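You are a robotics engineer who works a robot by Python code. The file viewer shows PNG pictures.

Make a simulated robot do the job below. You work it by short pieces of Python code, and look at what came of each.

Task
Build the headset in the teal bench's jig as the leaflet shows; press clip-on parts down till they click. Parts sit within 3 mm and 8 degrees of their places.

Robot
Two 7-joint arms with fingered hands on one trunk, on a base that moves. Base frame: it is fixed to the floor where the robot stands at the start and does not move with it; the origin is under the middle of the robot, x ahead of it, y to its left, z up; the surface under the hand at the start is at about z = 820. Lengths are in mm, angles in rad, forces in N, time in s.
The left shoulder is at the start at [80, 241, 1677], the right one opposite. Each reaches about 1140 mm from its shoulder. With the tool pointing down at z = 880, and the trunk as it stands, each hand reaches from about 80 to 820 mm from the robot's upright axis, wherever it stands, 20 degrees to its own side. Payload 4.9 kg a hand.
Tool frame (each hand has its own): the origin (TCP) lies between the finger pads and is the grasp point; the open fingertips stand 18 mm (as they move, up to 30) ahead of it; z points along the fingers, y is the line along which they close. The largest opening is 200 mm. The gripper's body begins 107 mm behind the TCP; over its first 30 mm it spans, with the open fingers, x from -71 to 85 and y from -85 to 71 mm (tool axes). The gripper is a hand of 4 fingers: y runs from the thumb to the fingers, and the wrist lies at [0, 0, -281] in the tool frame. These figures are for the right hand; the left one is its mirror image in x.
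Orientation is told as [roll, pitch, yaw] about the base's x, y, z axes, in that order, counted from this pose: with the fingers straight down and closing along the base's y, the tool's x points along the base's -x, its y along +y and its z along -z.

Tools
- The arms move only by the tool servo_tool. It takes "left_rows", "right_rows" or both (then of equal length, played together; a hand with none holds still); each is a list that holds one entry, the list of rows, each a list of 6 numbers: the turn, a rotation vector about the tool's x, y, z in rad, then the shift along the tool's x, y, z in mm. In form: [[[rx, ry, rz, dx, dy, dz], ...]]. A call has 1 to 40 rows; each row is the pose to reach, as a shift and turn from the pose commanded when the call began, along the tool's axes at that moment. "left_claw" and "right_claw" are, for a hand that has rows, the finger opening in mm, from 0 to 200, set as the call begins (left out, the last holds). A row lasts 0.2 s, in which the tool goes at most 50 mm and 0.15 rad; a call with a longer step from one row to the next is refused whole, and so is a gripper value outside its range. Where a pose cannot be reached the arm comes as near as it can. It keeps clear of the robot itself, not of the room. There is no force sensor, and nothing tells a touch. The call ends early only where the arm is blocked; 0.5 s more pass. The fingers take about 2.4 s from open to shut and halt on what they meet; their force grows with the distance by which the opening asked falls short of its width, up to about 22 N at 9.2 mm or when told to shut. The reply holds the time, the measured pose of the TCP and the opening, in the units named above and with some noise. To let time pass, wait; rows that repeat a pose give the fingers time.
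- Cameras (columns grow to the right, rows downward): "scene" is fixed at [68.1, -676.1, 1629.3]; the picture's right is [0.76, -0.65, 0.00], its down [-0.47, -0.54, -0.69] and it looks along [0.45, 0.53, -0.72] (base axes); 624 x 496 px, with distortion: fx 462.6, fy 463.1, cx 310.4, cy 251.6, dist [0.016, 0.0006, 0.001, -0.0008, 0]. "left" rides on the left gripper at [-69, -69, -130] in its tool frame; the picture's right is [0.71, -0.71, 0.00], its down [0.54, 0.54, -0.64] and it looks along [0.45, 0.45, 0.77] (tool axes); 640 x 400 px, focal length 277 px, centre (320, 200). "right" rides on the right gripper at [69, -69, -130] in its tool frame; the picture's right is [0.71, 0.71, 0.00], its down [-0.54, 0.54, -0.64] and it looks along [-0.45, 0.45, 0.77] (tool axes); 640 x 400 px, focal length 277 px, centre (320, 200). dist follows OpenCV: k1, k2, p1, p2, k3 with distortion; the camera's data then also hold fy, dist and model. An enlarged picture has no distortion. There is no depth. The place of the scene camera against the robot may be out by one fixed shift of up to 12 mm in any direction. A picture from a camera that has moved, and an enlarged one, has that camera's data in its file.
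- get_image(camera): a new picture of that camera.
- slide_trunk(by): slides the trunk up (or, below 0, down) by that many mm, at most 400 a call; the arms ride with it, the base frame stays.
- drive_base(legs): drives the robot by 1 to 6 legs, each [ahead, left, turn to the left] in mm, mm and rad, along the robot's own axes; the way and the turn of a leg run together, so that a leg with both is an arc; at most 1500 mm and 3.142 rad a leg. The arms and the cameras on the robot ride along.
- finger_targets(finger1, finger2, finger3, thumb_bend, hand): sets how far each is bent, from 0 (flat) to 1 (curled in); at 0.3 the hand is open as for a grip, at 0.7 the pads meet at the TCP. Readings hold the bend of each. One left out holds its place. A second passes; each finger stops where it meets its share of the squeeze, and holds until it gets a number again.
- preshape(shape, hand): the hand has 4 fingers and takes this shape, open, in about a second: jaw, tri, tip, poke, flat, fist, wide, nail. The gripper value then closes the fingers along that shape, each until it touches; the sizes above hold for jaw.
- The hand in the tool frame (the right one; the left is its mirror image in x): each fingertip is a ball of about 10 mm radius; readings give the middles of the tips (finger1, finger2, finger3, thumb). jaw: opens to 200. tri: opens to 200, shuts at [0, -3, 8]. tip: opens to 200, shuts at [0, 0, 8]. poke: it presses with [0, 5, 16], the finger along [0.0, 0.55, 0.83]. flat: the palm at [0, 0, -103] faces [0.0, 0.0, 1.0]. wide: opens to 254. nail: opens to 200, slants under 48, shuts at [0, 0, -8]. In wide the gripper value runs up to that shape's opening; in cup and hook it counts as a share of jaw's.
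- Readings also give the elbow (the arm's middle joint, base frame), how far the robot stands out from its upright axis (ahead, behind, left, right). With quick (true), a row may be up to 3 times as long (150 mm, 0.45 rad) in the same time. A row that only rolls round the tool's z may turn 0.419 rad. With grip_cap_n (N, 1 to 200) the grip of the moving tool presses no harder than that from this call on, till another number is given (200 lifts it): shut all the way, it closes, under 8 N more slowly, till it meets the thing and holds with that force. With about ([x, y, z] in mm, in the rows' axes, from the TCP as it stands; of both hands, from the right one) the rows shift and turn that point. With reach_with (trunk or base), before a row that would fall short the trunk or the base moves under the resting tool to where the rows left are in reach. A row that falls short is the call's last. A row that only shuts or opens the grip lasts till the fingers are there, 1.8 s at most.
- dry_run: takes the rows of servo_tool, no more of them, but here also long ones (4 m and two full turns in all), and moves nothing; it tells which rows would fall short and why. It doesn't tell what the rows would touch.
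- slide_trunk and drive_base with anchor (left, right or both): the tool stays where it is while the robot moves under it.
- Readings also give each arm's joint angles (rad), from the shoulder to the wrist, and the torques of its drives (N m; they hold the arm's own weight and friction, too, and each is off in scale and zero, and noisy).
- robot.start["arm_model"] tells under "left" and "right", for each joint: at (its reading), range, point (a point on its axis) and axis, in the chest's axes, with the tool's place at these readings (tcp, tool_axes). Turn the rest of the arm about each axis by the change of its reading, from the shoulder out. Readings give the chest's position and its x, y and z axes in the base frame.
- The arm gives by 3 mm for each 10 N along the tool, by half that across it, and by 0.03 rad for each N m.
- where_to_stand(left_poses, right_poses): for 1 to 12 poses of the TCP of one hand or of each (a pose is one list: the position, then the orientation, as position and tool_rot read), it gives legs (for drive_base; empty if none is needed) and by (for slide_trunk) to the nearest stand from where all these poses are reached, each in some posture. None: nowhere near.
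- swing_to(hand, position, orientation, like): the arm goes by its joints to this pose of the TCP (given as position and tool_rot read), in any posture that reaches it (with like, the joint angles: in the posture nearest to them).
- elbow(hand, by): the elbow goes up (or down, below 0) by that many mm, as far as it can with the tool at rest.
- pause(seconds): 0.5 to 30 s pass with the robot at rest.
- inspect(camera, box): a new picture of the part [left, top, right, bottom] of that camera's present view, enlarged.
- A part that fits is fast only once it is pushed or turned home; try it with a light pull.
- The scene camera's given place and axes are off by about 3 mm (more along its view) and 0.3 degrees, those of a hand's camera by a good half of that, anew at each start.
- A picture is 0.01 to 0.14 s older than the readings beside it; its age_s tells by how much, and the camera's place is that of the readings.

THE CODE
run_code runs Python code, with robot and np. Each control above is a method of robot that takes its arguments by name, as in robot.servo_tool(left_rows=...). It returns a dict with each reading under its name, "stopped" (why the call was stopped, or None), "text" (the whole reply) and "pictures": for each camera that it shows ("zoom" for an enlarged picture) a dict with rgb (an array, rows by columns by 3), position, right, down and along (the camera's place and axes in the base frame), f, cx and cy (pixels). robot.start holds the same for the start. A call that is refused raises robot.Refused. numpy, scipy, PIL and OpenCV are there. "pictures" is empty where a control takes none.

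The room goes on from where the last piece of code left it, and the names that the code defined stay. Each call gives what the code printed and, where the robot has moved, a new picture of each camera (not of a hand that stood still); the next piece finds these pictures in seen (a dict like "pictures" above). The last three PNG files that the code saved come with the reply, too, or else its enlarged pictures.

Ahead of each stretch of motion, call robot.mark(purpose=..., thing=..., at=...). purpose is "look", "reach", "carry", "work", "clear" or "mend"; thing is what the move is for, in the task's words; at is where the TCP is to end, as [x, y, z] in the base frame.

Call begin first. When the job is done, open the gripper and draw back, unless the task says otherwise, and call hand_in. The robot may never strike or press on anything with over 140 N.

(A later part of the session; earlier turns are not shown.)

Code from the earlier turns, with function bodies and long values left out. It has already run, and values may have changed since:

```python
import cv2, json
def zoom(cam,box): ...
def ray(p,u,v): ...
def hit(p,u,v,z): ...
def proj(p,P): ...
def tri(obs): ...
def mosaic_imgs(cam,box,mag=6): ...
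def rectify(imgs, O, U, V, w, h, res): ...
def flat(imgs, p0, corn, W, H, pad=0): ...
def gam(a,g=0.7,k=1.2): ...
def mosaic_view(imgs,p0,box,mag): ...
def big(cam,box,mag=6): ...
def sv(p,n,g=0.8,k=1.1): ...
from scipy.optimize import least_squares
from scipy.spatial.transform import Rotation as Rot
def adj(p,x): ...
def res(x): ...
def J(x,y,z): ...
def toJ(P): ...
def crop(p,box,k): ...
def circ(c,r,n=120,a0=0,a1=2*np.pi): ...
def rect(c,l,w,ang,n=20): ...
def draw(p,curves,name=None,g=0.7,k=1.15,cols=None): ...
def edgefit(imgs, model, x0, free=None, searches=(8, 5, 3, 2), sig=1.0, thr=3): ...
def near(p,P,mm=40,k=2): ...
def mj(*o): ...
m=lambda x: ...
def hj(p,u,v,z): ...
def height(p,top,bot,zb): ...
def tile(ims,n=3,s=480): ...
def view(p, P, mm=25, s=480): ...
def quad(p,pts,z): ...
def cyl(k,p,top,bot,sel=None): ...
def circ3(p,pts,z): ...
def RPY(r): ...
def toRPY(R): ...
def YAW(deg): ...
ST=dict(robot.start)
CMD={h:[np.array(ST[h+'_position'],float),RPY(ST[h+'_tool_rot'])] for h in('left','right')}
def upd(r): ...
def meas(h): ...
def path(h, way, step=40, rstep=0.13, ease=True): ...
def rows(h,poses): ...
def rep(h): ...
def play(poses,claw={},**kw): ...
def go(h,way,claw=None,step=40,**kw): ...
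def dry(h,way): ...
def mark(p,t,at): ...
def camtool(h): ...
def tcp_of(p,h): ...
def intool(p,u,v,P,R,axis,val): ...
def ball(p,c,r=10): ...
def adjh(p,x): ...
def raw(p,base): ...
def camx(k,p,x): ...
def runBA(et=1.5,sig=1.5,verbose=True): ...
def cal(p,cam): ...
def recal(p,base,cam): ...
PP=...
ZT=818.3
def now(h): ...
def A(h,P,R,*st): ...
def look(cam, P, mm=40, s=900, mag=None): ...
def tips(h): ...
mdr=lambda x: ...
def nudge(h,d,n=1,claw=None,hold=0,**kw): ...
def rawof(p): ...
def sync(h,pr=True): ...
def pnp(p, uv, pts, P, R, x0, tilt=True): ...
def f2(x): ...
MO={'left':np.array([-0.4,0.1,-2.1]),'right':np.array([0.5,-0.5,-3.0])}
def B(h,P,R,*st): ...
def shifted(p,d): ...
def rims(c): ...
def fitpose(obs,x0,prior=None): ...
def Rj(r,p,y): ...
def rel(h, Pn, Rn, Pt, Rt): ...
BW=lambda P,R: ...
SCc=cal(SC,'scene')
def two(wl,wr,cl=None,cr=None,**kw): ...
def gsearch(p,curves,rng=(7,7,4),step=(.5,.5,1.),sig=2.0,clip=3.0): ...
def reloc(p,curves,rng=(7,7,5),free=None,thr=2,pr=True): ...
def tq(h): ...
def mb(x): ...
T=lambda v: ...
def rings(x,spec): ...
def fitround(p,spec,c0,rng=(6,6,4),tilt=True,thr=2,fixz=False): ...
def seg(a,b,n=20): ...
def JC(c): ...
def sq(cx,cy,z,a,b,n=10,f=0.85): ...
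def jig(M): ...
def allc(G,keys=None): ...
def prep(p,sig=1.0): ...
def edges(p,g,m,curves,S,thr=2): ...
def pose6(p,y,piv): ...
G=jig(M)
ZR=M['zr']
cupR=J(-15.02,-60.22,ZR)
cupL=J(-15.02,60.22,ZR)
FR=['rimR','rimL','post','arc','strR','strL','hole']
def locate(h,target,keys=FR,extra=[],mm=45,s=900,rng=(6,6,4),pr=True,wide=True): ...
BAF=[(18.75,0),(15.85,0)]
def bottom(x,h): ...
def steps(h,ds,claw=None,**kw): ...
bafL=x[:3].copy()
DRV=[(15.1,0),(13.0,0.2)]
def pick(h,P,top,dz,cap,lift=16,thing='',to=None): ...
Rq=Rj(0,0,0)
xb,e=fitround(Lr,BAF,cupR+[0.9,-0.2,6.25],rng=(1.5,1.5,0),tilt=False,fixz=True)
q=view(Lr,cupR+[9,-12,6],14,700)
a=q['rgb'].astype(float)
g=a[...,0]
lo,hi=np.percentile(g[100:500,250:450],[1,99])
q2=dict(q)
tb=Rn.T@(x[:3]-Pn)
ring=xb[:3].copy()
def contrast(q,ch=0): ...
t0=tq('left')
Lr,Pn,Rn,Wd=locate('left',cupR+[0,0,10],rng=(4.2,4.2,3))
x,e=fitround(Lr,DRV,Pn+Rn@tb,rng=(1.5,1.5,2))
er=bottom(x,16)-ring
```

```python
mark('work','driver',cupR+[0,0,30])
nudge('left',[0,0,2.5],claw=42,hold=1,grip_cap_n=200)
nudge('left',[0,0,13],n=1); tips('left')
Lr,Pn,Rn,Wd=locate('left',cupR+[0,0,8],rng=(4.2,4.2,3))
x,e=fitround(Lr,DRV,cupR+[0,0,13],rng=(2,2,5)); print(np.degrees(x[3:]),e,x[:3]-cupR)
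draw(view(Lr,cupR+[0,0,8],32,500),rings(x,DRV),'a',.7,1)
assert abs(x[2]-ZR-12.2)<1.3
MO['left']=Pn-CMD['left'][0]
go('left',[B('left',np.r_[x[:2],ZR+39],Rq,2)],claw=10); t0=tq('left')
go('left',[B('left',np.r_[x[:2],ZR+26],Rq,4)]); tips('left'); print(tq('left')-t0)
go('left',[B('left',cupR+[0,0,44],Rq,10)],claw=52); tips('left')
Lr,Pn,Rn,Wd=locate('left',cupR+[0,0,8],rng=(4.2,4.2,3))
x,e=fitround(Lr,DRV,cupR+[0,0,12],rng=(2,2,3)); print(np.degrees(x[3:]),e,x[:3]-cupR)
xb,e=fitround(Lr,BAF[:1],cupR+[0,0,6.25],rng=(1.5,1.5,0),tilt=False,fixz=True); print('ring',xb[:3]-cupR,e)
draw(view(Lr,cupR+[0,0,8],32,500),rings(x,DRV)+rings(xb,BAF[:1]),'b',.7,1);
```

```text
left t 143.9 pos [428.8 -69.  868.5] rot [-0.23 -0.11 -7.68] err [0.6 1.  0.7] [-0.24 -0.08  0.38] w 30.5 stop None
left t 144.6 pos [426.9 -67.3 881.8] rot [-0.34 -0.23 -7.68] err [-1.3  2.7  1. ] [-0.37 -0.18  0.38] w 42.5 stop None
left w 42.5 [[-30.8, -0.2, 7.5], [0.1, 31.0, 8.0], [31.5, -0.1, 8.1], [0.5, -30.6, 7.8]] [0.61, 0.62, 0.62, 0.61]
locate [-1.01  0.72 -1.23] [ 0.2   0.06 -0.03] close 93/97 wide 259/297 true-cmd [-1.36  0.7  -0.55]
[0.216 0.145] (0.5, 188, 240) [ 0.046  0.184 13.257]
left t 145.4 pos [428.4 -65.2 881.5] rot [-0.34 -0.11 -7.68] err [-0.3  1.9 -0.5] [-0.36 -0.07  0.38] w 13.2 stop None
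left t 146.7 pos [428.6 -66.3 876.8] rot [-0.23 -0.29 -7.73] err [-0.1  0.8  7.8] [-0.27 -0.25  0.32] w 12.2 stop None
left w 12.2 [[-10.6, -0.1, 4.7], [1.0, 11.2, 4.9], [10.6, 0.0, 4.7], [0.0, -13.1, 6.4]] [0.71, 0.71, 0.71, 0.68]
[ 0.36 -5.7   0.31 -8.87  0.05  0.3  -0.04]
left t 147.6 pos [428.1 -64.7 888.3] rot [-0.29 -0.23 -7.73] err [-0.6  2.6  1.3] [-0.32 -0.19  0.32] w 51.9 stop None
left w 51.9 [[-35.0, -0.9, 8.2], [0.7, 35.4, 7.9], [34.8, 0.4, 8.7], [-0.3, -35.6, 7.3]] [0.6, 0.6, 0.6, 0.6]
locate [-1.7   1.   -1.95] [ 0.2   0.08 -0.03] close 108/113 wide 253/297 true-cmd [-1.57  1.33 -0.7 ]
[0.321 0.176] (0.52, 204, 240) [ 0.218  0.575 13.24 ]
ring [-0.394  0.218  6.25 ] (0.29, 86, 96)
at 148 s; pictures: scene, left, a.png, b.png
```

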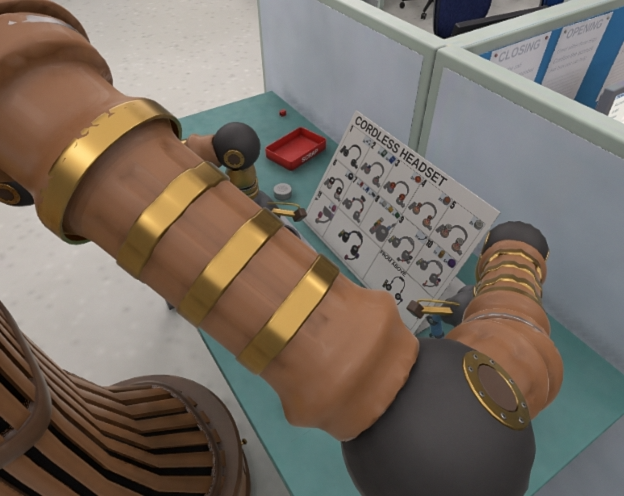

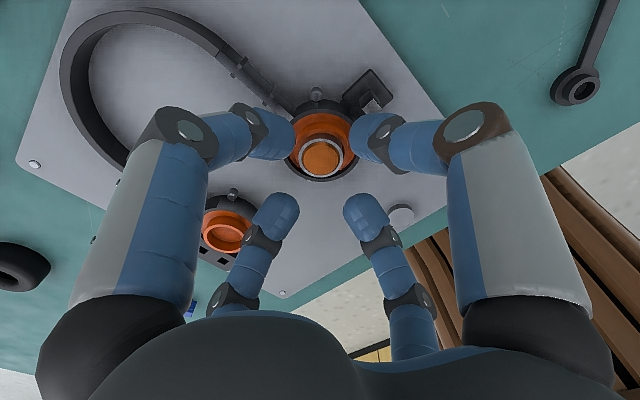

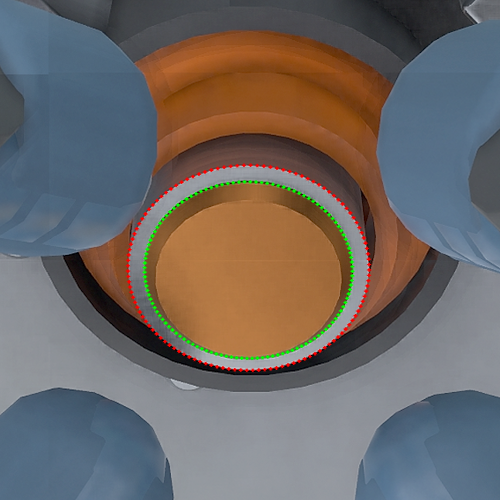

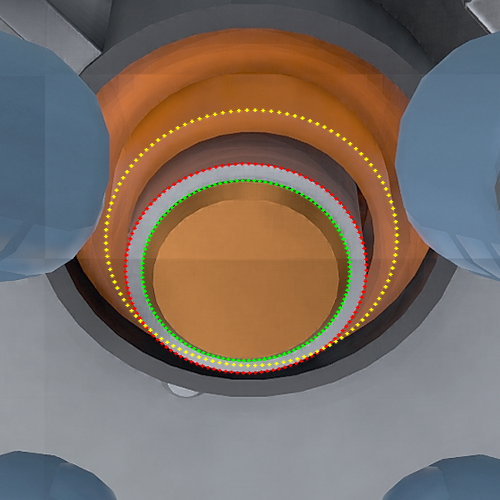

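```python
MO['left']=np.array([-1.3,0.9,-0.9])
mark('reach','driver',[500.6,191,840])
go('left',[B('left',[435,-40,895],Rq,30),B('left',[497,180,890],Rq,45),B('left',[500.6,191,872],Rq,10)]); tips('left')
P,R=sync('left'); La=look('left',[500.6,191,834],35,600)
x,e=fitround(La,DRV,[500.6,191,ZT+16],rng=(7,7,3),tilt=False); print(x,e,x[:3]-P); assert e[1]>170
P,R=pick('left',P,x[:3],6.3,10,thing='driver',to=cupL+[0,0,25])
La=look('left',P-[0,0,8],30,600)
x,e=fitround(La,DRV,P+R@np.array([0,0,6.])); tb=R.T@(x[:3]-P); print(tb,np.degrees(x[3:]),e)
assert abs(tb[2]-6)<2.5 and np.abs(x[3:]).max()<0.12 and e[1]>130
Pt=cupL+[0,0,6.2+16]-Rq@tb
go('left',[B('left',P+[-6,-14,30],Rq,15),B('left',Pt+[5,12,20],Rq,35),B('left',Pt+[0,0,7],Rq,10)]); tips('left')
Lr,Pn,Rn,Wd=locate('left',cupL+[0,0,12])
x,e=fitround(Lr,DRV,Pn+Rn@tb,rng=(2,2,2)); print(Rn.T@(x[:3]-Pn),np.degrees(x[3:]),e,bottom(x,16)-cupL)
xb,e=fitround(Lr,BAF,bafL,rng=(1.5,1.5,0),tilt=False,fixz=True); print('ring',xb[:3]-cupL,bafL-cupL,e)
draw(view(Lr,cupL+[0,0,12],40,600),allc(G,FR)+rings(x,DRV),'b',.6,cols=[(255,0,0)])
draw(contrast(view(Lr,cupL+[6,-8,8],16,500)),[np.concatenate(rings(xb,BAF)),np.concatenate(rings(x,[(15.1,-16)]+DRV)),np.concatenate(rings(np.r_[bafL,0,0],BAF))],'a',.7,1);
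```

```text
left t 149.9 pos [502.  191.7 874.3] rot [-0.17 -0.06 -7.79] err [0.1 1.6 1.4] [-0.18 -0.03  0.26] w 52.4 stop None
left w 52.4 [[-35.0, -0.9, 8.2], [0.7, 35.4, 7.9], [36.2, 0.5, 7.4], [-0.3, -35.6, 7.3]] [0.6, 0.6, 0.6, 0.59]
left now [501.53 190.53 873.46] [-0.3  -0.07 -7.88] off [-0.37  0.43  0.56] [-0.3  -0.03  0.17] 0
[500.375 191.532 834.993   0.      0.   ] (0.42, 206, 240) [ -1.157   1.001 -38.472]
left t 151.5 pos [499.7 192.  841.6] rot [-0.17 -0.06 -7.79] err [-1.   0.9  0.9] [-0.18 -0.03  0.26] w 52.4 stop None
left w 52.4 [[-35.0, -0.9, 8.2], [0.7, 35.4, 7.9], [36.2, 0.5, 7.4], [-0.3, -35.6, 7.3]] [0.6, 0.6, 0.6, 0.59]
left t 153.2 pos [499.9 191.9 841.1] rot [-0.17 -0.06 -7.79] err [-0.8  0.8  0.4] [-0.18 -0.03  0.26] w 25.4 stop None
left w 25.4 [[-22.5, 0.2, 7.9], [-0.4, 21.7, 8.4], [21.5, -0.1, 8.8], [-0.9, -22.2, 7.5]] [0.65, 0.65, 0.65, 0.65]
left t 154.1 pos [499.3 192.  857.9] rot [-0.06 -0.17 -7.79] err [-1.4  0.9  1.2] [-0.08 -0.16  0.26] w 25.4 stop None
left w 25.4 [[-22.5, 0.2, 7.9], [-0.4, 21.7, 8.4], [21.5, -0.1, 8.8], [-0.9, -22.2, 7.5]] [0.65, 0.65, 0.65, 0.65]
left now [499.01 190.39 858.19] [-0.27 -0.08 -7.77] off [-1.73 -0.71  1.47] [-0.27 -0.04  0.28] 0
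[0.098 0.354 4.761] [0.635 1.106] (0.39, 181, 224)
left t 156.4 pos [444.6  53.2 877.9] rot [-0.06 -0.06 -7.79] err [-0.9  1.8  0.6] [-0.06 -0.05  0.26] w 25.4 stop None
left w 25.4 [[-22.5, 0.2, 7.9], [-0.4, 21.7, 8.4], [21.5, -0.1, 8.8], [-0.9, -22.2, 7.5]] [0.65, 0.65, 0.65, 0.65]
locate [ 0.59  2.19 -0.59] [0.11 0.04 0.01] close 47/50 wide 160/163 true-cmd [-1.    0.84 -0.99]
[-0.025  0.248  4.588] [0.549 0.937] (0.47, 171, 225) [ 0.151 -0.042 13.282]
ring [-2.023  0.995  6.293] [-0.843 -0.647  6.293] (0.64, 33, 48)
at 156 s; pictures: scene, left, b.png, a.png
```

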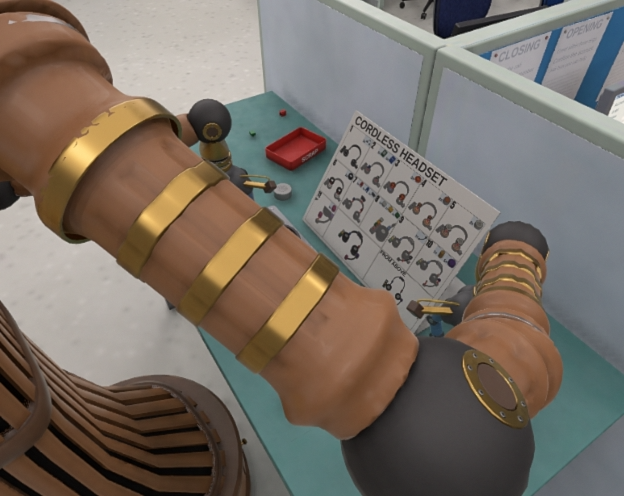

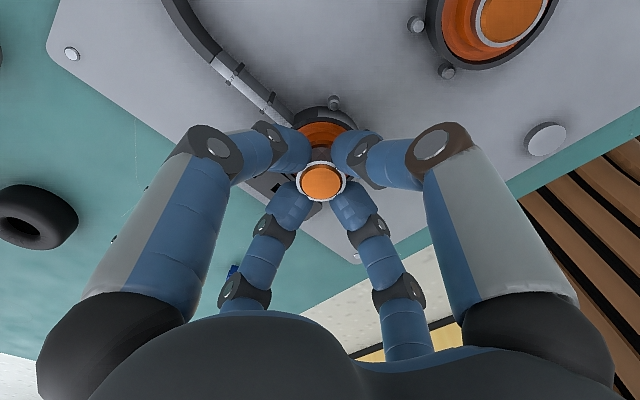

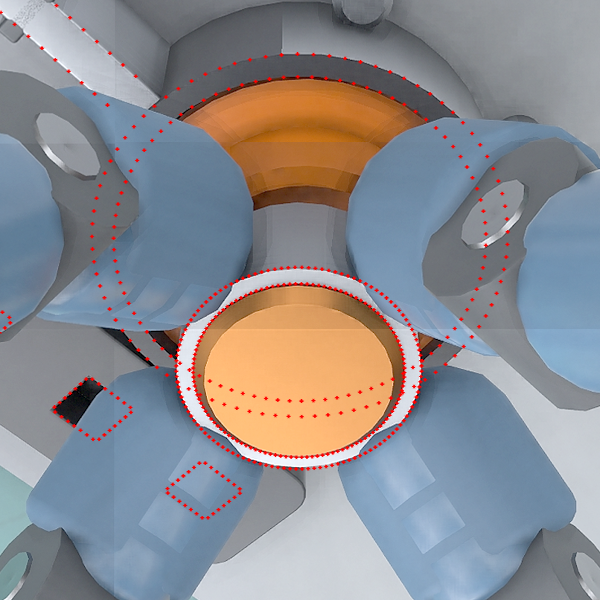

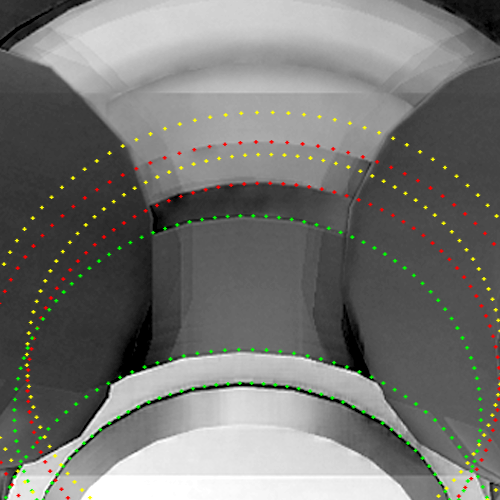

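```python
BAF=[(18.6,0),(15.7,0)]
xb,e=fitround(Lr,BAF,cupL+[-1.2,0.2,7.5],rng=(1,1,0),tilt=False,fixz=True); print(xb[:3]-cupL,e)
ring=cupL+[-1.2,0.25,7.5]; tb=Rn.T@(x[:3]-Pn); er=bottom(x,16)-ring
steps('left',[[-er[0],-er[1],-2],[-er[0],-er[1],1.6-er[2]]])
Lr,Pn,Rn,Wd=locate('left',cupL+[0,0,10],rng=(4.2,4.2,3))
x,e=fitround(Lr,DRV,Pn+Rn@tb,rng=(1,1,1)); er=bottom(x,16)-ring; print(e,np.degrees(x[3:]),er)
draw(contrast(view(Lr,cupL+[6,-8,8],16,500)),[np.concatenate(rings(np.r_[ring,0,0],BAF)),np.concatenate(rings(x,[(15.1,-16)]+DRV))],'a',.7,1);
```

```text
[-1.073  0.748  7.5  ] (0.42, 49, 54)
left t 157.1 pos [442.9  53.2 873.2] rot [-0.17 -0.06 -7.79] err [-1.3  1.5  0.1] [-0.18 -0.03  0.26] w 25.5 stop None
locate [ 0.11  0.65 -0.97] [ 0.07 -0.01 -0.03] close 53/55 wide 157/161 true-cmd [-0.69  1.1  -0.74]
(0.47, 179, 224) [0.663 0.668] [0.689 0.235 1.896]
at 157 s; pictures: scene, left, a.png
```

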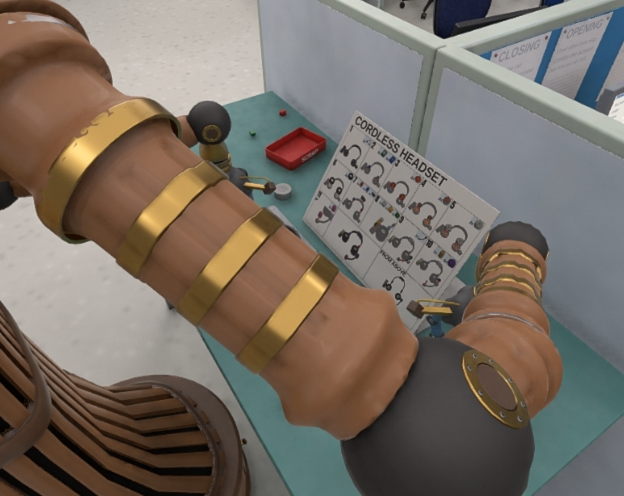

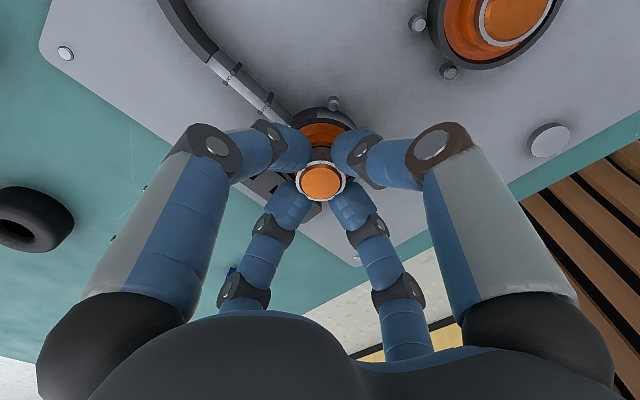

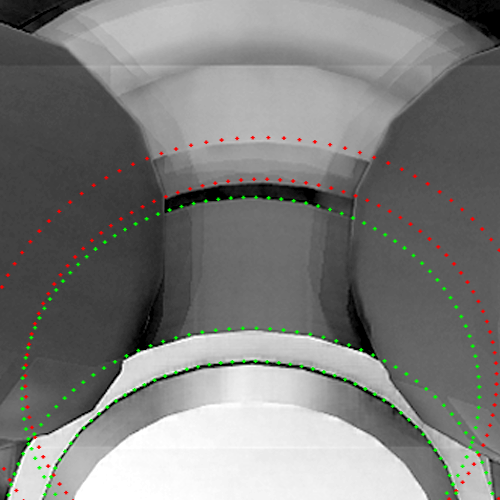

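```python
t0=tq('left')
steps('left',[[-.55,.2,-.7],[-.55,.2,-2.8],[-.55,.2,-4.6],[-.55,.2,-6.2]]); print(tq('left')-t0)
Lr,Pn,Rn,Wd=locate('left',cupL+[0,0,10],rng=(4.2,4.2,3))
x,e=fitround(Lr,DRV,Pn+Rn@tb,rng=(1.5,1.5,2)); er=bottom(x,16)-ring; print(e,np.degrees(x[3:]),er)
draw(view(Lr,cupL+[0,0,8],32,400),rings(x,DRV),'a',.7,1)
assert er[2]<-1.5
mark('work','driver',cupL+[0,0,30])
nudge('left',[0,0,1.5],claw=42,hold=1,grip_cap_n=200)
nudge('left',[0,0,13],n=1); tips('left')
Lr,Pn,Rn,Wd=locate('left',cupL+[0,0,8],rng=(4.2,4.2,3))
x,e=fitround(Lr,DRV,cupL+[0,0,13],rng=(2,2,5)); print(np.degrees(x[3:]),e,x[:3]-cupL)
assert abs(x[2]-ZR-13.2)<1
MO['left']=Pn-CMD['left'][0]
go('left',[B('left',np.r_[x[:2],ZR+39],Rq,2)],claw=10); t0=tq('left')
go('left',[B('left',np.r_[x[:2],ZR+27],Rq,4)]); tips('left'); print(tq('left')-t0)
go('left',[B('left',cupL+[0,0,46],Rq,10)],claw=70); tips('left')
Lr,Pn,Rn,Wd=locate('left',cupL+[0,0,8],rng=(4.2,4.2,3))
x,e=fitround(Lr,DRV,cupL+[0,0,13],rng=(2,2,3)); print(np.degrees(x[3:]),e,x[:3]-cupL)
xb,e=fitround(Lr,BAF[:1],cupL+[-1,0.5,7.5],rng=(1.5,1.5,0),tilt=False,fixz=True); print('ring',xb[:3]-cupL,e); bafL=xb[:3].copy()
draw(view(Lr,cupL+[0,0,8],32,500),rings(x,DRV)+rings(xb,BAF[:1]),'b',.7,1);
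```

```text
left t 158.3 pos [444.2  54.3 869.1] rot [-0.06 -0.17 -7.79] err [0.6 2.4 2.2] [-0.08 -0.16  0.26] w 25.7 stop None
[ 0.   -1.36  0.08 -1.88  0.11  0.09  0.03]
locate [-0.4   1.1  -0.82] [-0.06  0.   -0.08] close 51/53 wide 143/149 true-cmd [-0.55  1.25  0.87]
(0.45, 177, 223) [1.137 1.259] [ 0.087  0.549 -2.62 ]
left t 159.1 pos [441.5  52.6 869. ] rot [-0.06 -0.06 -7.79] err [-2.1  0.7  0.6] [-0.06 -0.05  0.26] w 30.7 stop None
left t 159.7 pos [442.7  52.5 883.3] rot [-0.17 -0.17 -7.79] err [-0.9  0.6  1.9] [-0.19 -0.15  0.26] w 41.9 stop None
left w 41.9 [[-30.2, 0.2, 8.4], [-0.1, 31.5, 7.5], [30.4, 0.0, 7.6], [0.3, -30.7, 8.6]] [0.62, 0.62, 0.62, 0.61]
locate [ 0.56  0.29 -1.15] [ 0.01  0.07 -0.06] close 86/86 wide 184/187 true-cmd [-1.18  1.13 -0.84]
[0.502 0.274] (0.45, 195, 239) [-0.649  0.35  13.597]
left t 160.3 pos [444.4  52.9 882.6] rot [-0.17 -0.06 -7.79] err [-0.3  1.   0.4] [-0.18 -0.03  0.26] w 17.2 stop None
left t 161.2 pos [444.5  52.3 877.3] rot [-0.06 -0.17 -7.79] err [-0.2  0.4  7.1] [-0.08 -0.16  0.26] w 12.8 stop None
left w 12.8 [[-10.4, 0.4, 4.7], [0.2, 12.7, 6.2], [11.0, -1.2, 5.8], [0.7, -11.9, 5.7]] [0.71, 0.7, 0.7, 0.68]
[-0.13 -3.74 -0.28 -8.25  0.27  0.9   0.06]
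left t 162.1 pos [444.3  52.1 890. ] rot [-0.17 -0.17 -7.79] err [-1.1  0.6  0.8] [-0.19 -0.15  0.26] w 66.8 stop None
left w 66.8 [[-42.6, -0.2, 8.0], [0.3, 44.6, 8.0], [43.1, -1.0, 7.5], [0.1, -44.9, 7.5]] [0.57, 0.56, 0.57, 0.57]
locate [ 0.02  1.96 -0.74] [ 0.03 -0.01 -0.06] close 140/141 wide 222/224 true-cmd [-1.58  0.28 -1.1 ]
[0.844 0.269] (0.48, 210, 240) [ 1.084 -0.747 13.5  ]
ring [ 0.496 -0.342  7.5  ] (0.24, 114, 117)
at 162 s; pictures: scene, left, a.png, b.png
```

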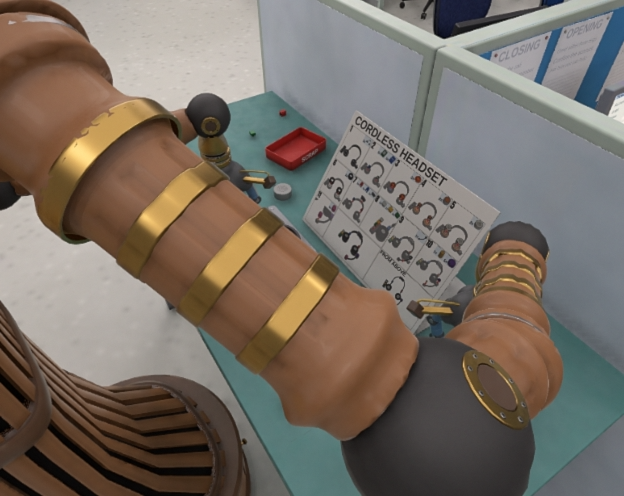

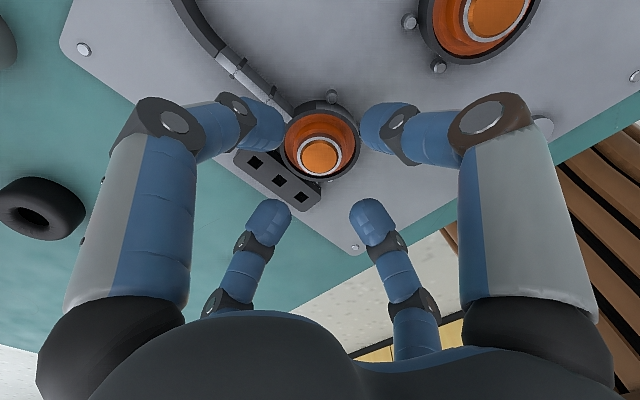

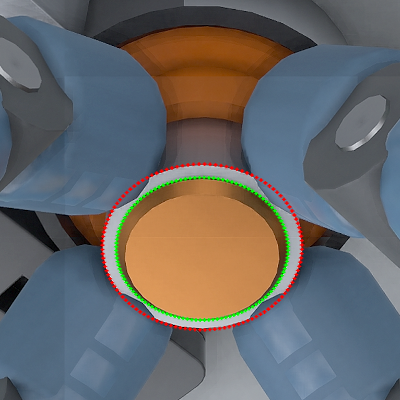

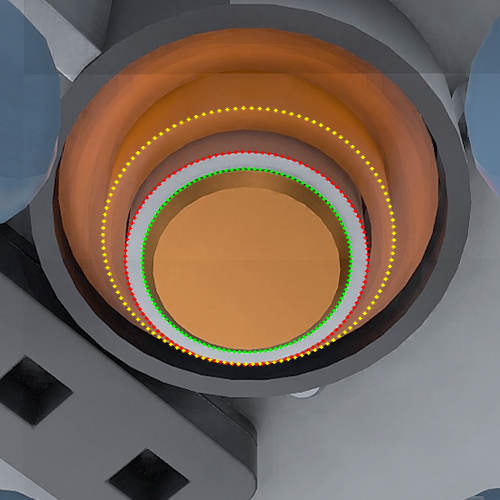

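```python
mark('reach','grille',[661,125,842])
Rq=YAW(-150)
w=[B('left',[470,75,905],YAW(-25),25),B('left',[650,128,905],YAW(-140),25),B('left',[661,125,890],Rq,12)]
dry('left',w); go('left',w); tips('left'); print(ST['left_joint angles'],ST['left_elbow'])
P,R=sync('left')
Wd=cal(big('left',[0,0,640,400],2),'left'); sv(Wd,'a')
```

```text
every row is in reach
left fingertips at the last pose, as now bent (base frame): [[624.0, 104.0, 883.0], [683.0, 88.0, 883.0], [698.0, 147.0, 883.0], [639.0, 164.0, 883.0]]
left t 166.7 pos [660.6 125.  891.7] rot [  -0.17   -0.17 -149.89] err [-1.6  1.1  0.9] [0.06 0.23 0.11] w 68.5 stop None
left w 68.5 [[-45.4, -0.1, 8.1], [0.3, 44.6, 8.0], [44.1, -0.4, 8.1], [-0.5, -44.6, 8.9]] [0.56, 0.56, 0.56, 0.56]
[-0.03, 0.316, -0.218, 1.457, 0.07, -1.768, -0.796] [258.0, 228.0, 1136.1]
left now [662.53 125.11 891.9 ] [  -0.11   -0.15 -150.01] off [0.36 1.24 1.05] [ 0.02  0.18 -0.01] 0
at 167 s; pictures: scene, left, a.png
```

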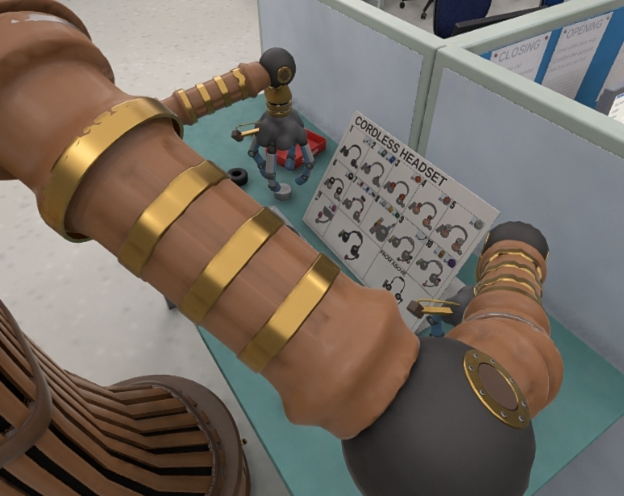

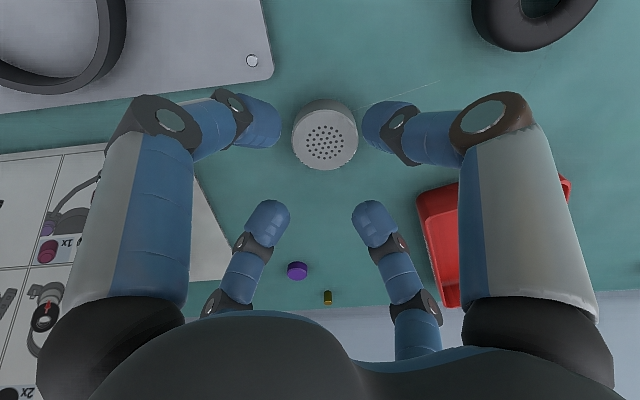

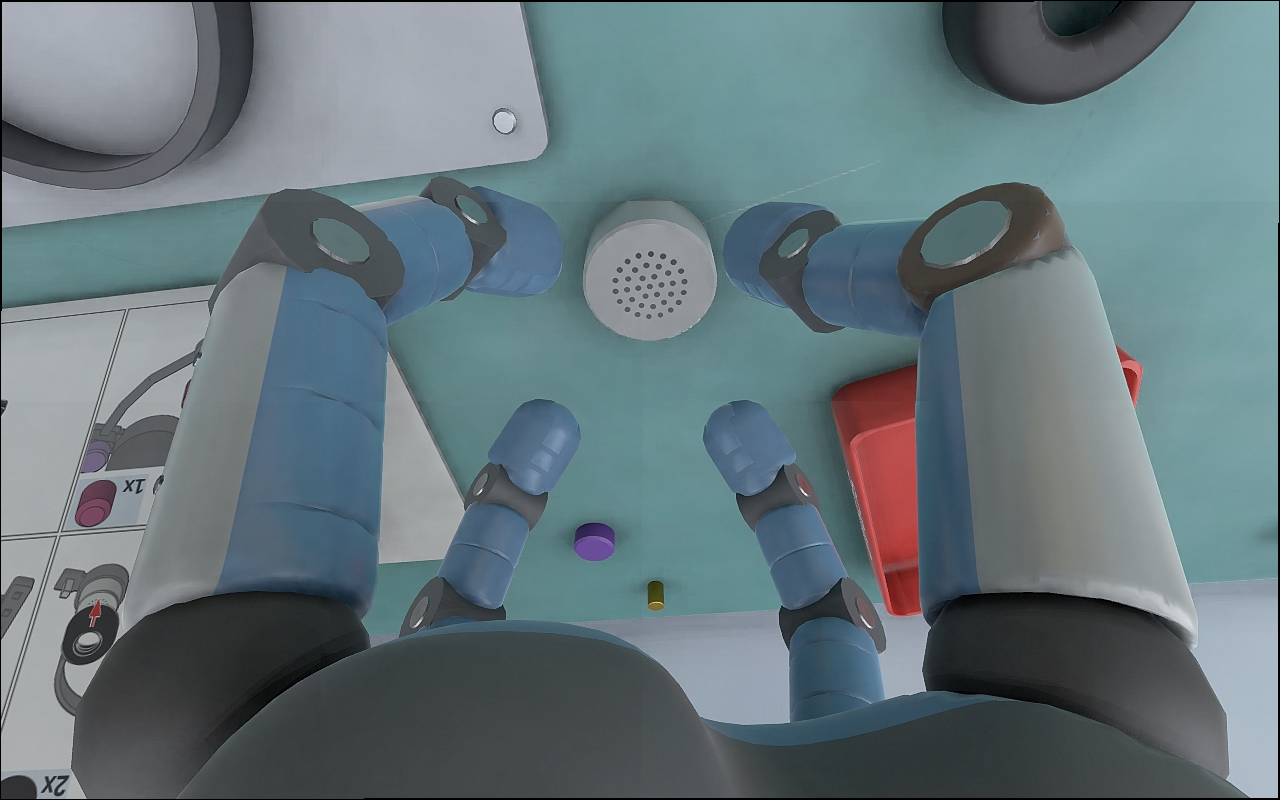

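```python
PUR=hit(Wd,595,541,ZT+6); GLD=hit(Wd,656,596,ZT+8); print(PUR,GLD,toJ(PUR),toJ(GLD))
print('wall',toJ(hit(Wd,700,612,ZT)),'tray',[toJ(hit(Wd,*q,ZT+30)).round(0) for q in[(850,440),(890,612)]],toJ(hit(Wd,832,400,ZT)),'stand',toJ(hit(Wd,440,560,ZT)),toJ(hit(Wd,460,490,ZT)))
Vp=look('left',PUR,20,400);Vg=look('left',GLD,20,400); sv(np.concatenate([Vp['rgb'],Vg['rgb']],1),'a')
La=look('left',[661,125,830],40,700); sv(La,'b')
```

```text
[823.444  53.82  824.3  ] [887.046  75.011 826.3  ] [360.346 114.502 824.3  ] [420.352 144.396 826.3  ]
wall [457.752 171.692 818.3  ] tray [array([270., 244., 848.]), array([418., 285., 848.])] [272.386 244.248 818.3  ] stand [376.319  12.462 818.3  ] [313.828  46.501 818.3  ]
at 167 s; pictures: a.png, b.png
```

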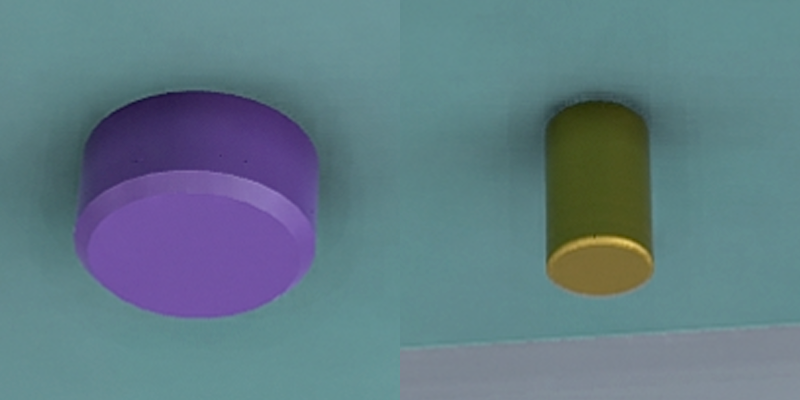

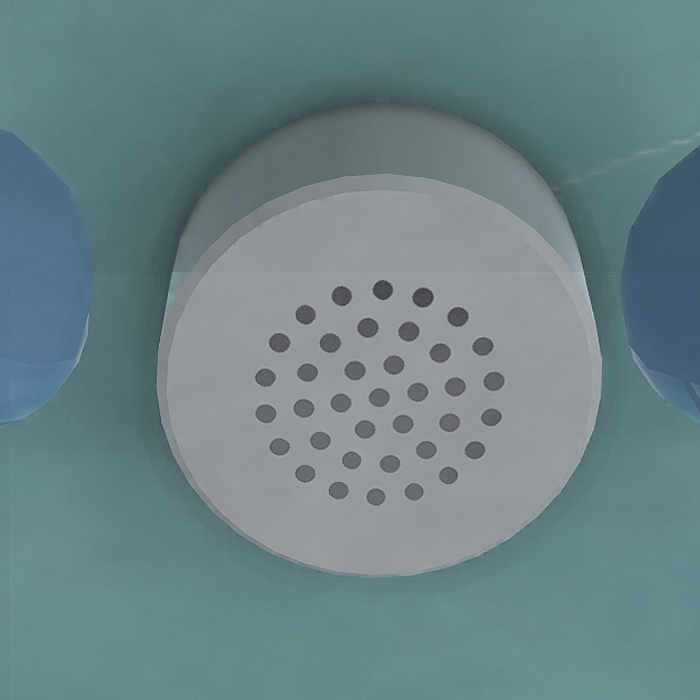

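```python
def arc(c,r,p,half=70,n=50):
    d=p['position']-np.array(c); a=np.arctan2(d[1],d[0]); return circ(c,r,n,a-np.radians(half),a+np.radians(half))
def dots(p,c,rmax=15):
    g=cv2.GaussianBlur(p['rgb'].mean(-1).astype(np.float32),(0,0),1.0); bg=cv2.medianBlur(p['rgb'].mean(-1).astype(np.uint8),41).astype(np.float32)
    n,lab,st,ce=cv2.connectedComponentsWithStats((g<bg*0.86).astype(np.uint8)); out=[]
    for i in range(1,n):
        X=hit(p,ce[i,0]+.5,ce[i,1]+.5,c[2]); ar=st[i,4]*(((X-p['position'])@p['along'])/p['f'])**2
        if np.linalg.norm(X-c)<rmax+6 and 0.8<ar<7: out.append(ce[i]+.5)
    return np.array(out)
g2=view(SCc,PP['gr2'],38,700); c=hit(g2,371,297,ZT+20); uv=dots(g2,c); X=np.array([hit(g2,*u,ZT+20) for u in uv]); c=X.mean(0); print(len(uv),c,np.sort(np.linalg.norm(X-c,axis=1)).round(1))
mg=lambda x:[circ([x[0],x[1],ZT+x[2]],x[3]),arc([x[0],x[1],ZT+x[4]],x[5],g2),arc([x[0],x[1],ZT],x[5],g2)]
xg,e=edgefit([g2],mg,[c[0],c[1],20,23.7,19,24.8],searches=(5,3,2),thr=1); print(xg,e)
c1=hit(La,379,398,ZT+20); uv=dots(La,c1); X=np.array([hit(La,*u,ZT+20) for u in uv]); print(len(uv),X.mean(0),np.sort(np.linalg.norm(X-X.mean(0),axis=1)).round(1))
mg2=lambda x:[circ([x[0],x[1],ZT+x[2]],x[3]),arc([x[0],x[1],ZT+x[4]],x[5],La),arc([x[0],x[1],ZT],x[5],La,60)]
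xg2,e=edgefit([La],mg2,[c1[0],c1[1],20,23.7,19,24.8],searches=(8,5,3,2),thr=1); print(xg2,e)
sv(np.concatenate([cv2.resize(draw(g2,mg(xg)),(450,450)),cv2.resize(draw(La,mg2(xg2)),(450,450))],1),'a',1,1)
```

```text
37 [ 560.393 -521.189  838.3  ] [ 0.   4.2  4.2  4.2  4.2  4.3  4.3  8.4  8.4  8.4  8.4  8.4  8.4  8.4  8.5  8.5  8.5  8.5  8.5 12.6 12.6 12.6 12.6 12.6 12.6 12.6 12.6 12.7 12.7
 12.7 12.7 12.7 12.7 12.7 12.7 12.7 12.7]
[ 559.478 -521.489   21.446   23.382   20.061   24.499] (0.24, 202, 215)
37 [663.41  127.738 838.3  ] [ 0.   4.3  4.3  4.3  4.3  4.3  4.3  8.5  8.5  8.5  8.5  8.5  8.5  8.5  8.5  8.5  8.6  8.6  8.6 12.8 12.8 12.8 12.8 12.8 12.8 12.8 12.8 12.8 12.8
 12.8 12.8 12.8 12.8 12.8 12.8 12.9 12.9]
[663.113 127.838  20.525  23.604  19.463  24.885] (0.27, 160, 202)
at 167 s; pictures: a.png
```

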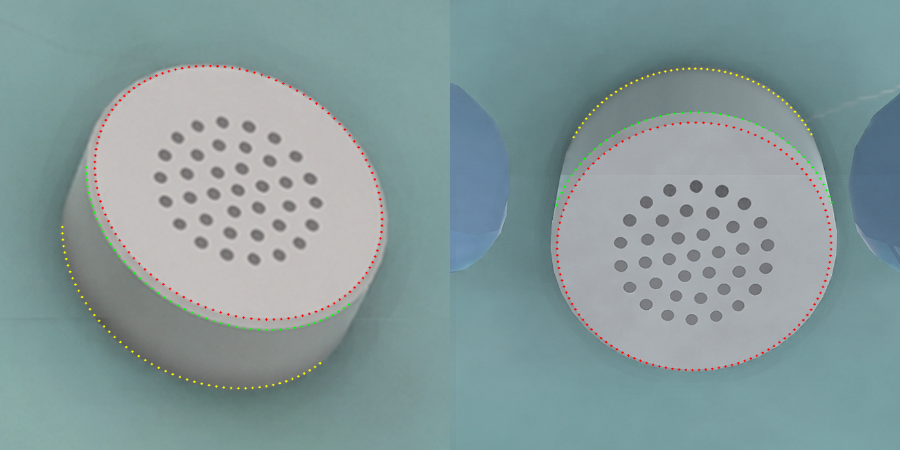

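```python
RD3=np.array([0,4.21,8.42,12.63])
def fitdots(p,c,tilt=True):
    uv=dots(p,np.array(c,float)); D=np.array([ray(p,*u)[1] for u in uv]); o=p['position']
    def back(x):
        n=Rot.from_euler('xy',x[3:5]).as_matrix()[:,2]; return o+D*(((x[:3]-o)@n)/(D@n))[:,None]
    x=np.r_[c,0,0].astype(float); X=back(x)
    best=None
    for c_ in X:
        for dz in(-3,-1.5,0,1.5,3):
            cc=o+(c_-o)*(1+dz/(c_[2]-o[2])); xx=np.r_[cc,0,0]; r=np.linalg.norm(back(xx)-cc,axis=1); s=np.minimum(np.abs(r[:,None]-RD3).min(1),.5).sum()
            if best is None or s<best[0]: best=(s,xx)
    def f(x):
        r=np.linalg.norm(back(x)-x[:3],axis=1); return np.r_[np.abs(r[:,None]-RD3).min(1),x[3:5]*(0.2 if tilt else 1e3)]
    s=least_squares(f,best[1],loss='cauchy',f_scale=.1,x_scale=[1,1,1,.02,.02]); return s.x,(len(uv),round(float(np.median(s.fun[:-2])),3))
GRL=[(23.4,0),(24.55,-21)]
x,e=fitdots(La,c1,False); print(x,e,x[:3]-P)
P,R=pick('left',P,x[:3],4.6,16,thing='grille',to=cupL+[0,0,22])
La=look('left',P-[0,0,8],35,700)
x,e=fitdots(La,P+R@np.array([0,0,4.6])); tb=R.T@(x[:3]-P); print(tb,np.degrees(x[3:]),e)
draw(view(La,x[:3],35,400),rings(x,GRL),'a')
assert abs(tb[2]-4.6)<2.5 and np.abs(x[3:]).max()<0.1 and e[0]>25
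Pt=cupL+[0,0,15.5+21]-Rq@tb
go('left',[B('left',P+[-10,0,32],Rq,16),B('left',Pt+[20,6,16],Rq,40),B('left',Pt+[0,0,4],Rq,10)]); tips('left')
Lr,Pn,Rn,Wd=locate('left',cupL+[0,0,18],mm=55)
x,e=fitdots(Lr,Pn+Rn@tb); print(Rn.T@(x[:3]-Pn),np.degrees(x[3:]),e,bottom(x,21)-cupL)
draw(view(Lr,cupL+[0,0,18],55,700),allc(G,FR)+rings(x,GRL),'b',.6,cols=[(255,0,0)]);
```

```text
[662.112 128.036 840.79   -0.      0.   ] (37, 0.018) [ -0.423   2.926 -51.107]
left t 168.7 pos [660.5 128.6 844.5] rot [  -0.11   -0.17 -149.83] err [-1.3  1.8  0.2] [0.01 0.21 0.17] w 68.5 stop None
left w 68.5 [[-45.4, -0.1, 8.1], [0.3, 44.6, 8.0], [44.1, -0.4, 8.1], [-0.5, -44.6, 8.9]] [0.56, 0.56, 0.56, 0.56]
left t 170.4 pos [660.6 128.4 844.5] rot [  -0.11   -0.06 -149.83] err [-1.2  1.6  0.2] [0.07 0.11 0.17] w 41.9 stop None
left w 41.9 [[-32.0, -0.3, 8.8], [0.6, 33.1, 8.6], [31.0, -0.2, 7.6], [0.7, -29.7, 7.7]] [0.62, 0.61, 0.62, 0.62]
left t 171.4 pos [659.3 128.9 861.4] rot [  -0.11   -0.06 -149.83] err [-2.5  2.1  1.1] [0.07 0.11 0.17] w 41.8 stop None
left w 41.8 [[-32.0, -0.3, 8.8], [0.6, 33.1, 8.6], [31.0, -0.2, 7.6], [0.7, -29.7, 7.7]] [0.62, 0.61, 0.62, 0.62]
left now [660.39 128.38 859.88] [  -0.09   -0.17 -149.8 ] off [-1.36  1.59 -0.45] [-0.01  0.2   0.2 ] 0
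[0.148 1.898 2.49 ] [0.275 0.305] (37, 0.01)
left t 174.0 pos [443.   55.5 886.8] rot [  -0.11   -0.06 -149.83] err [-1.3  2.4  0.6] [0.07 0.11 0.17] w 42.0 stop None
left w 42.0 [[-29.1, 0.4, 8.5], [0.6, 33.1, 8.6], [31.6, -0.4, 8.0], [0.7, -29.7, 7.7]] [0.62, 0.61, 0.62, 0.62]
locate [-0.19 -1.1  -2.39] [-0.1  -0.19 -0.06] close 81/89 wide 210/239 true-cmd [-1.47  1.04 -1.06]
[0.353 1.99  2.471] [0.048 0.415] (37, 0.013) [-0.217 -0.046 19.306]
at 174 s; pictures: scene, left, a.png, b.png
```

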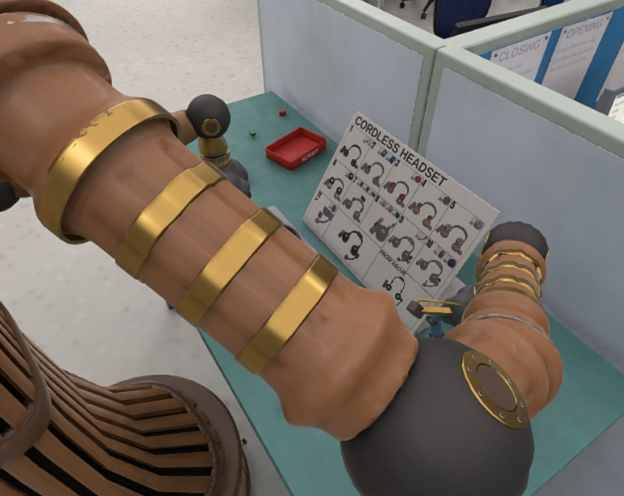

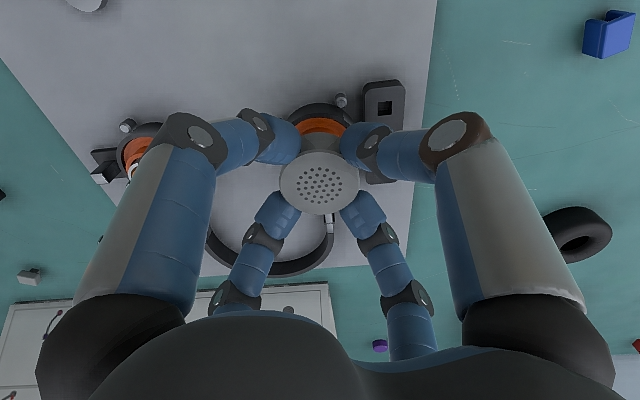

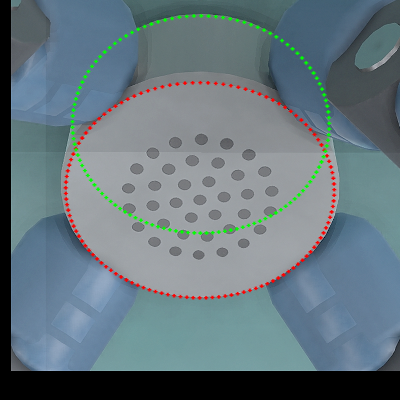

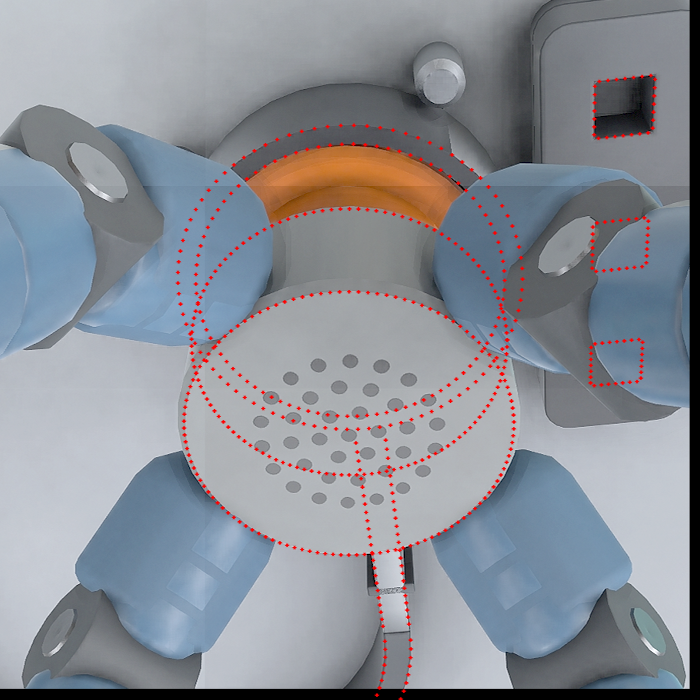

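```python
tb=Rn.T@(x[:3]-Pn); t0=tq('left')
steps('left',[[.3,-.05,z] for z in(-4,-8,-12,-16,-19,-21,-22.8)]); print(tq('left')-t0); tips('left')
Lr,Pn,Rn,Wd=locate('left',cupL+[0,0,8],mm=50,rng=(4.2,4.2,3))
x,e=fitdots(Lr,Pn+Rn@tb); print(Rn.T@(x[:3]-Pn),np.degrees(x[3:]),e,bottom(x,21)-cupL)
draw(view(Lr,cupL+[0,0,8],45,500),allc(G,FR)+rings(x,GRL),'b',.6,cols=[(255,0,0)]);
```

```text
left t 175.7 pos [443.5  55.6 865.4] rot [  -0.11   -0.06 -149.83] err [-1.1  2.5  2. ] [0.07 0.11 0.17] w 42.7 stop None
[ 0.1  -1.01  0.15 -2.04  0.02  0.38 -0.01]
left w 42.7 [[-29.1, 0.4, 8.5], [0.6, 33.1, 8.6], [31.4, -0.2, 7.6], [0.7, -29.7, 7.7]] [0.62, 0.61, 0.62, 0.62]
locate [ 0.58  0.63 -1.29] [-0.06 -0.09 -0.06] close 93/99 wide 221/250 true-cmd [-1.79  1.13  0.58]
[0.292 1.85  2.008] [0.024 0.439] (37, 0.01) [-0.375  0.076 -1.393]
at 176 s; pictures: scene, left, b.png
```

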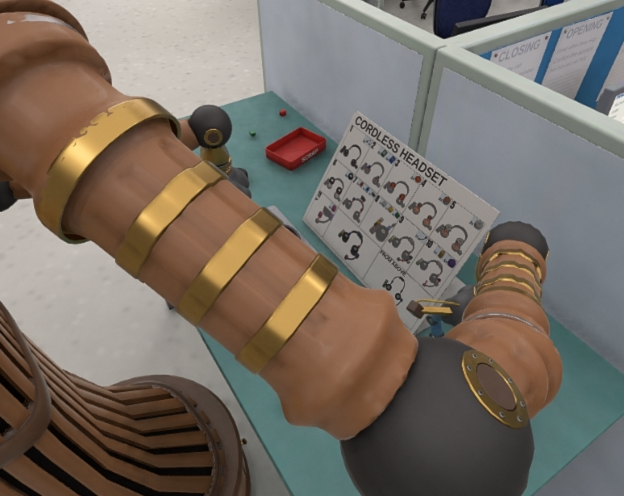

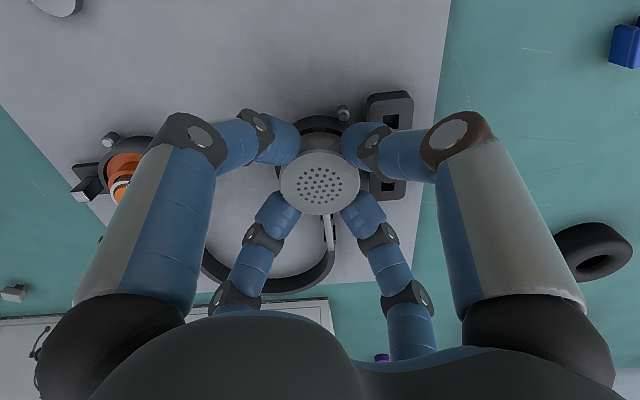

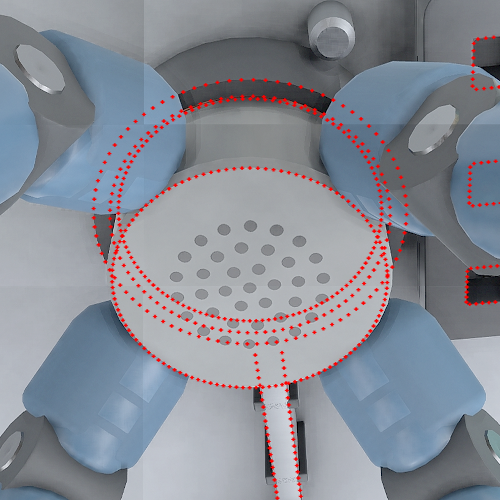

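```python
mark('work','grille',cupL+[0,0,20])
for k in range(2):
    steps('left',[[0,0,-1.5],[0,0,-3]]); print(tq('left')-t0); tips('left')
    Lr,Pn,Rn,Wd=locate('left',cupL+[0,0,8],mm=50,rng=(4.2,4.2,3))
    x,e=fitdots(Lr,Pn+Rn@tb); print(Rn.T@(x[:3]-Pn),np.degrees(x[3:]),e,bottom(x,21)-cupL)
    if bottom(x,21)[2]-ZR<-2.4: break
draw(view(Lr,cupL+[0,0,8],45,400),allc(G,FR)+rings(x,GRL),'b',.6,cols=[(255,0,0)]);
```

```text
left t 176.2 pos [443.6  55.5 864.9] rot [   0.     -0.11 -149.89] err [-1.   2.4  4.5] [-0.06  0.1   0.11] w 43.0 stop None
[-0.15 -2.54  0.05 -6.27  0.1   0.79  0.02]
left w 43.0 [[-29.1, 0.4, 8.5], [0.1, 32.1, 7.0], [31.0, 0.3, 6.9], [0.3, -28.6, 7.0]] [0.62, 0.61, 0.62, 0.62]
locate [ 1.04  0.06 -0.86] [ 0.02 -0.04  0.01] close 87/94 wide 210/240 true-cmd [-1.69  1.04  3.16]
[0.281 1.744 1.601] [-0.002  0.399] (37, 0.008) [-0.319  0.063 -1.403]
left t 176.9 pos [443.9  53.7 864.8] rot [   0.     -0.11 -149.77] err [-0.7  0.6  7.4] [-0.06  0.1   0.23] w 43.4 stop None
[-0.04 -3.53  0.04 -8.1   0.16  0.85 -0.03]
left w 43.4 [[-29.9, 0.3, 7.9], [0.1, 32.1, 7.0], [31.0, 0.3, 6.9], [0.3, -28.6, 7.0]] [0.62, 0.61, 0.62, 0.62]
locate [ 1.02  0.01 -0.98] [ 0.02 -0.07  0.01] close 83/89 wide 217/248 true-cmd [-1.55  1.01  5.76]
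[0.162 1.645 1.235] [-0.022  0.418] (37, 0.013) [-0.341  0.046 -1.436]
at 177 s; pictures: scene, b.png
```

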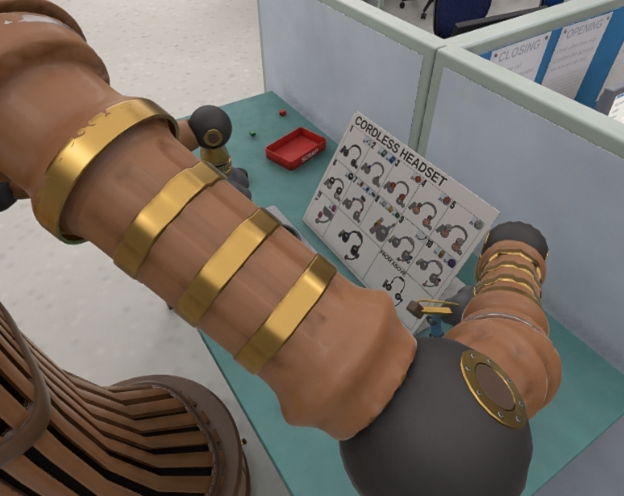

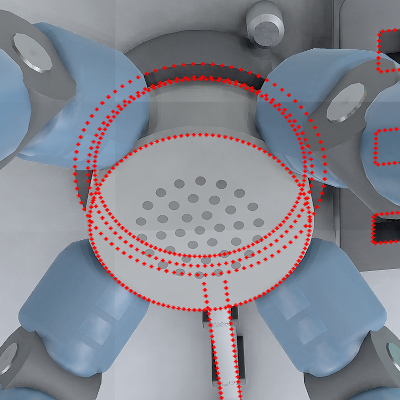

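```python
def platez(Wd):
    x,e=edgefit([Wd],lambda x:[c+x for c in allc(G,['pegR','pegL','disc','screw'])],[0,0,0],free=[0,1,2],searches=(5,3,2),sig=.8); return x.round(2),e
print('plate',platez(Wd))
steps('left',[[0,0,4],[0,0,8],[0,0,10.5]]); print(tq('left')-t0); tips('left')
Lr,Pn,Rn,Wd=locate('left',cupL+[0,0,8],mm=50,rng=(4.2,4.2,3))
x,e=fitdots(Lr,Pn+Rn@tb); print(Rn.T@(x[:3]-Pn),np.degrees(x[3:]),e,bottom(x,21)-cupL); print('plate',platez(Wd))
draw(view(Lr,cupL+[0,0,8],45,400),allc(G,FR+['pegL'])+rings(x,GRL),'b',.6,cols=[(255,0,0)]);
```

```text
plate (array([ 0.04,  1.14, -0.1 ]), (0.24, 73, 82))
left t 177.8 pos [445.   54.  866.9] rot [  -0.23   -0.17 -149.89] err [ 0.4  0.9 -1. ] [0.11 0.26 0.11] w 43.1 stop None
[-0.31  0.96 -0.63  0.72  0.06  0.15  0.02]
left w 43.1 [[-29.9, 0.3, 7.9], [0.5, 32.2, 8.4], [31.0, 0.3, 6.9], [0.3, -28.6, 7.0]] [0.62, 0.61, 0.62, 0.62]
locate [-0.63  0.71 -2.6 ] [-0.65 -0.37  0.21] close 87/94 wide 215/242 true-cmd [-1.73  1.13 -3.93]
[0.232 1.758 1.979] [-0.109  0.379] (37, 0.012) [-0.368  0.065 -1.352]
plate (array([ 0.29,  0.98, -0.69]), (0.33, 60, 68))
at 178 s; pictures: scene, b.png
```

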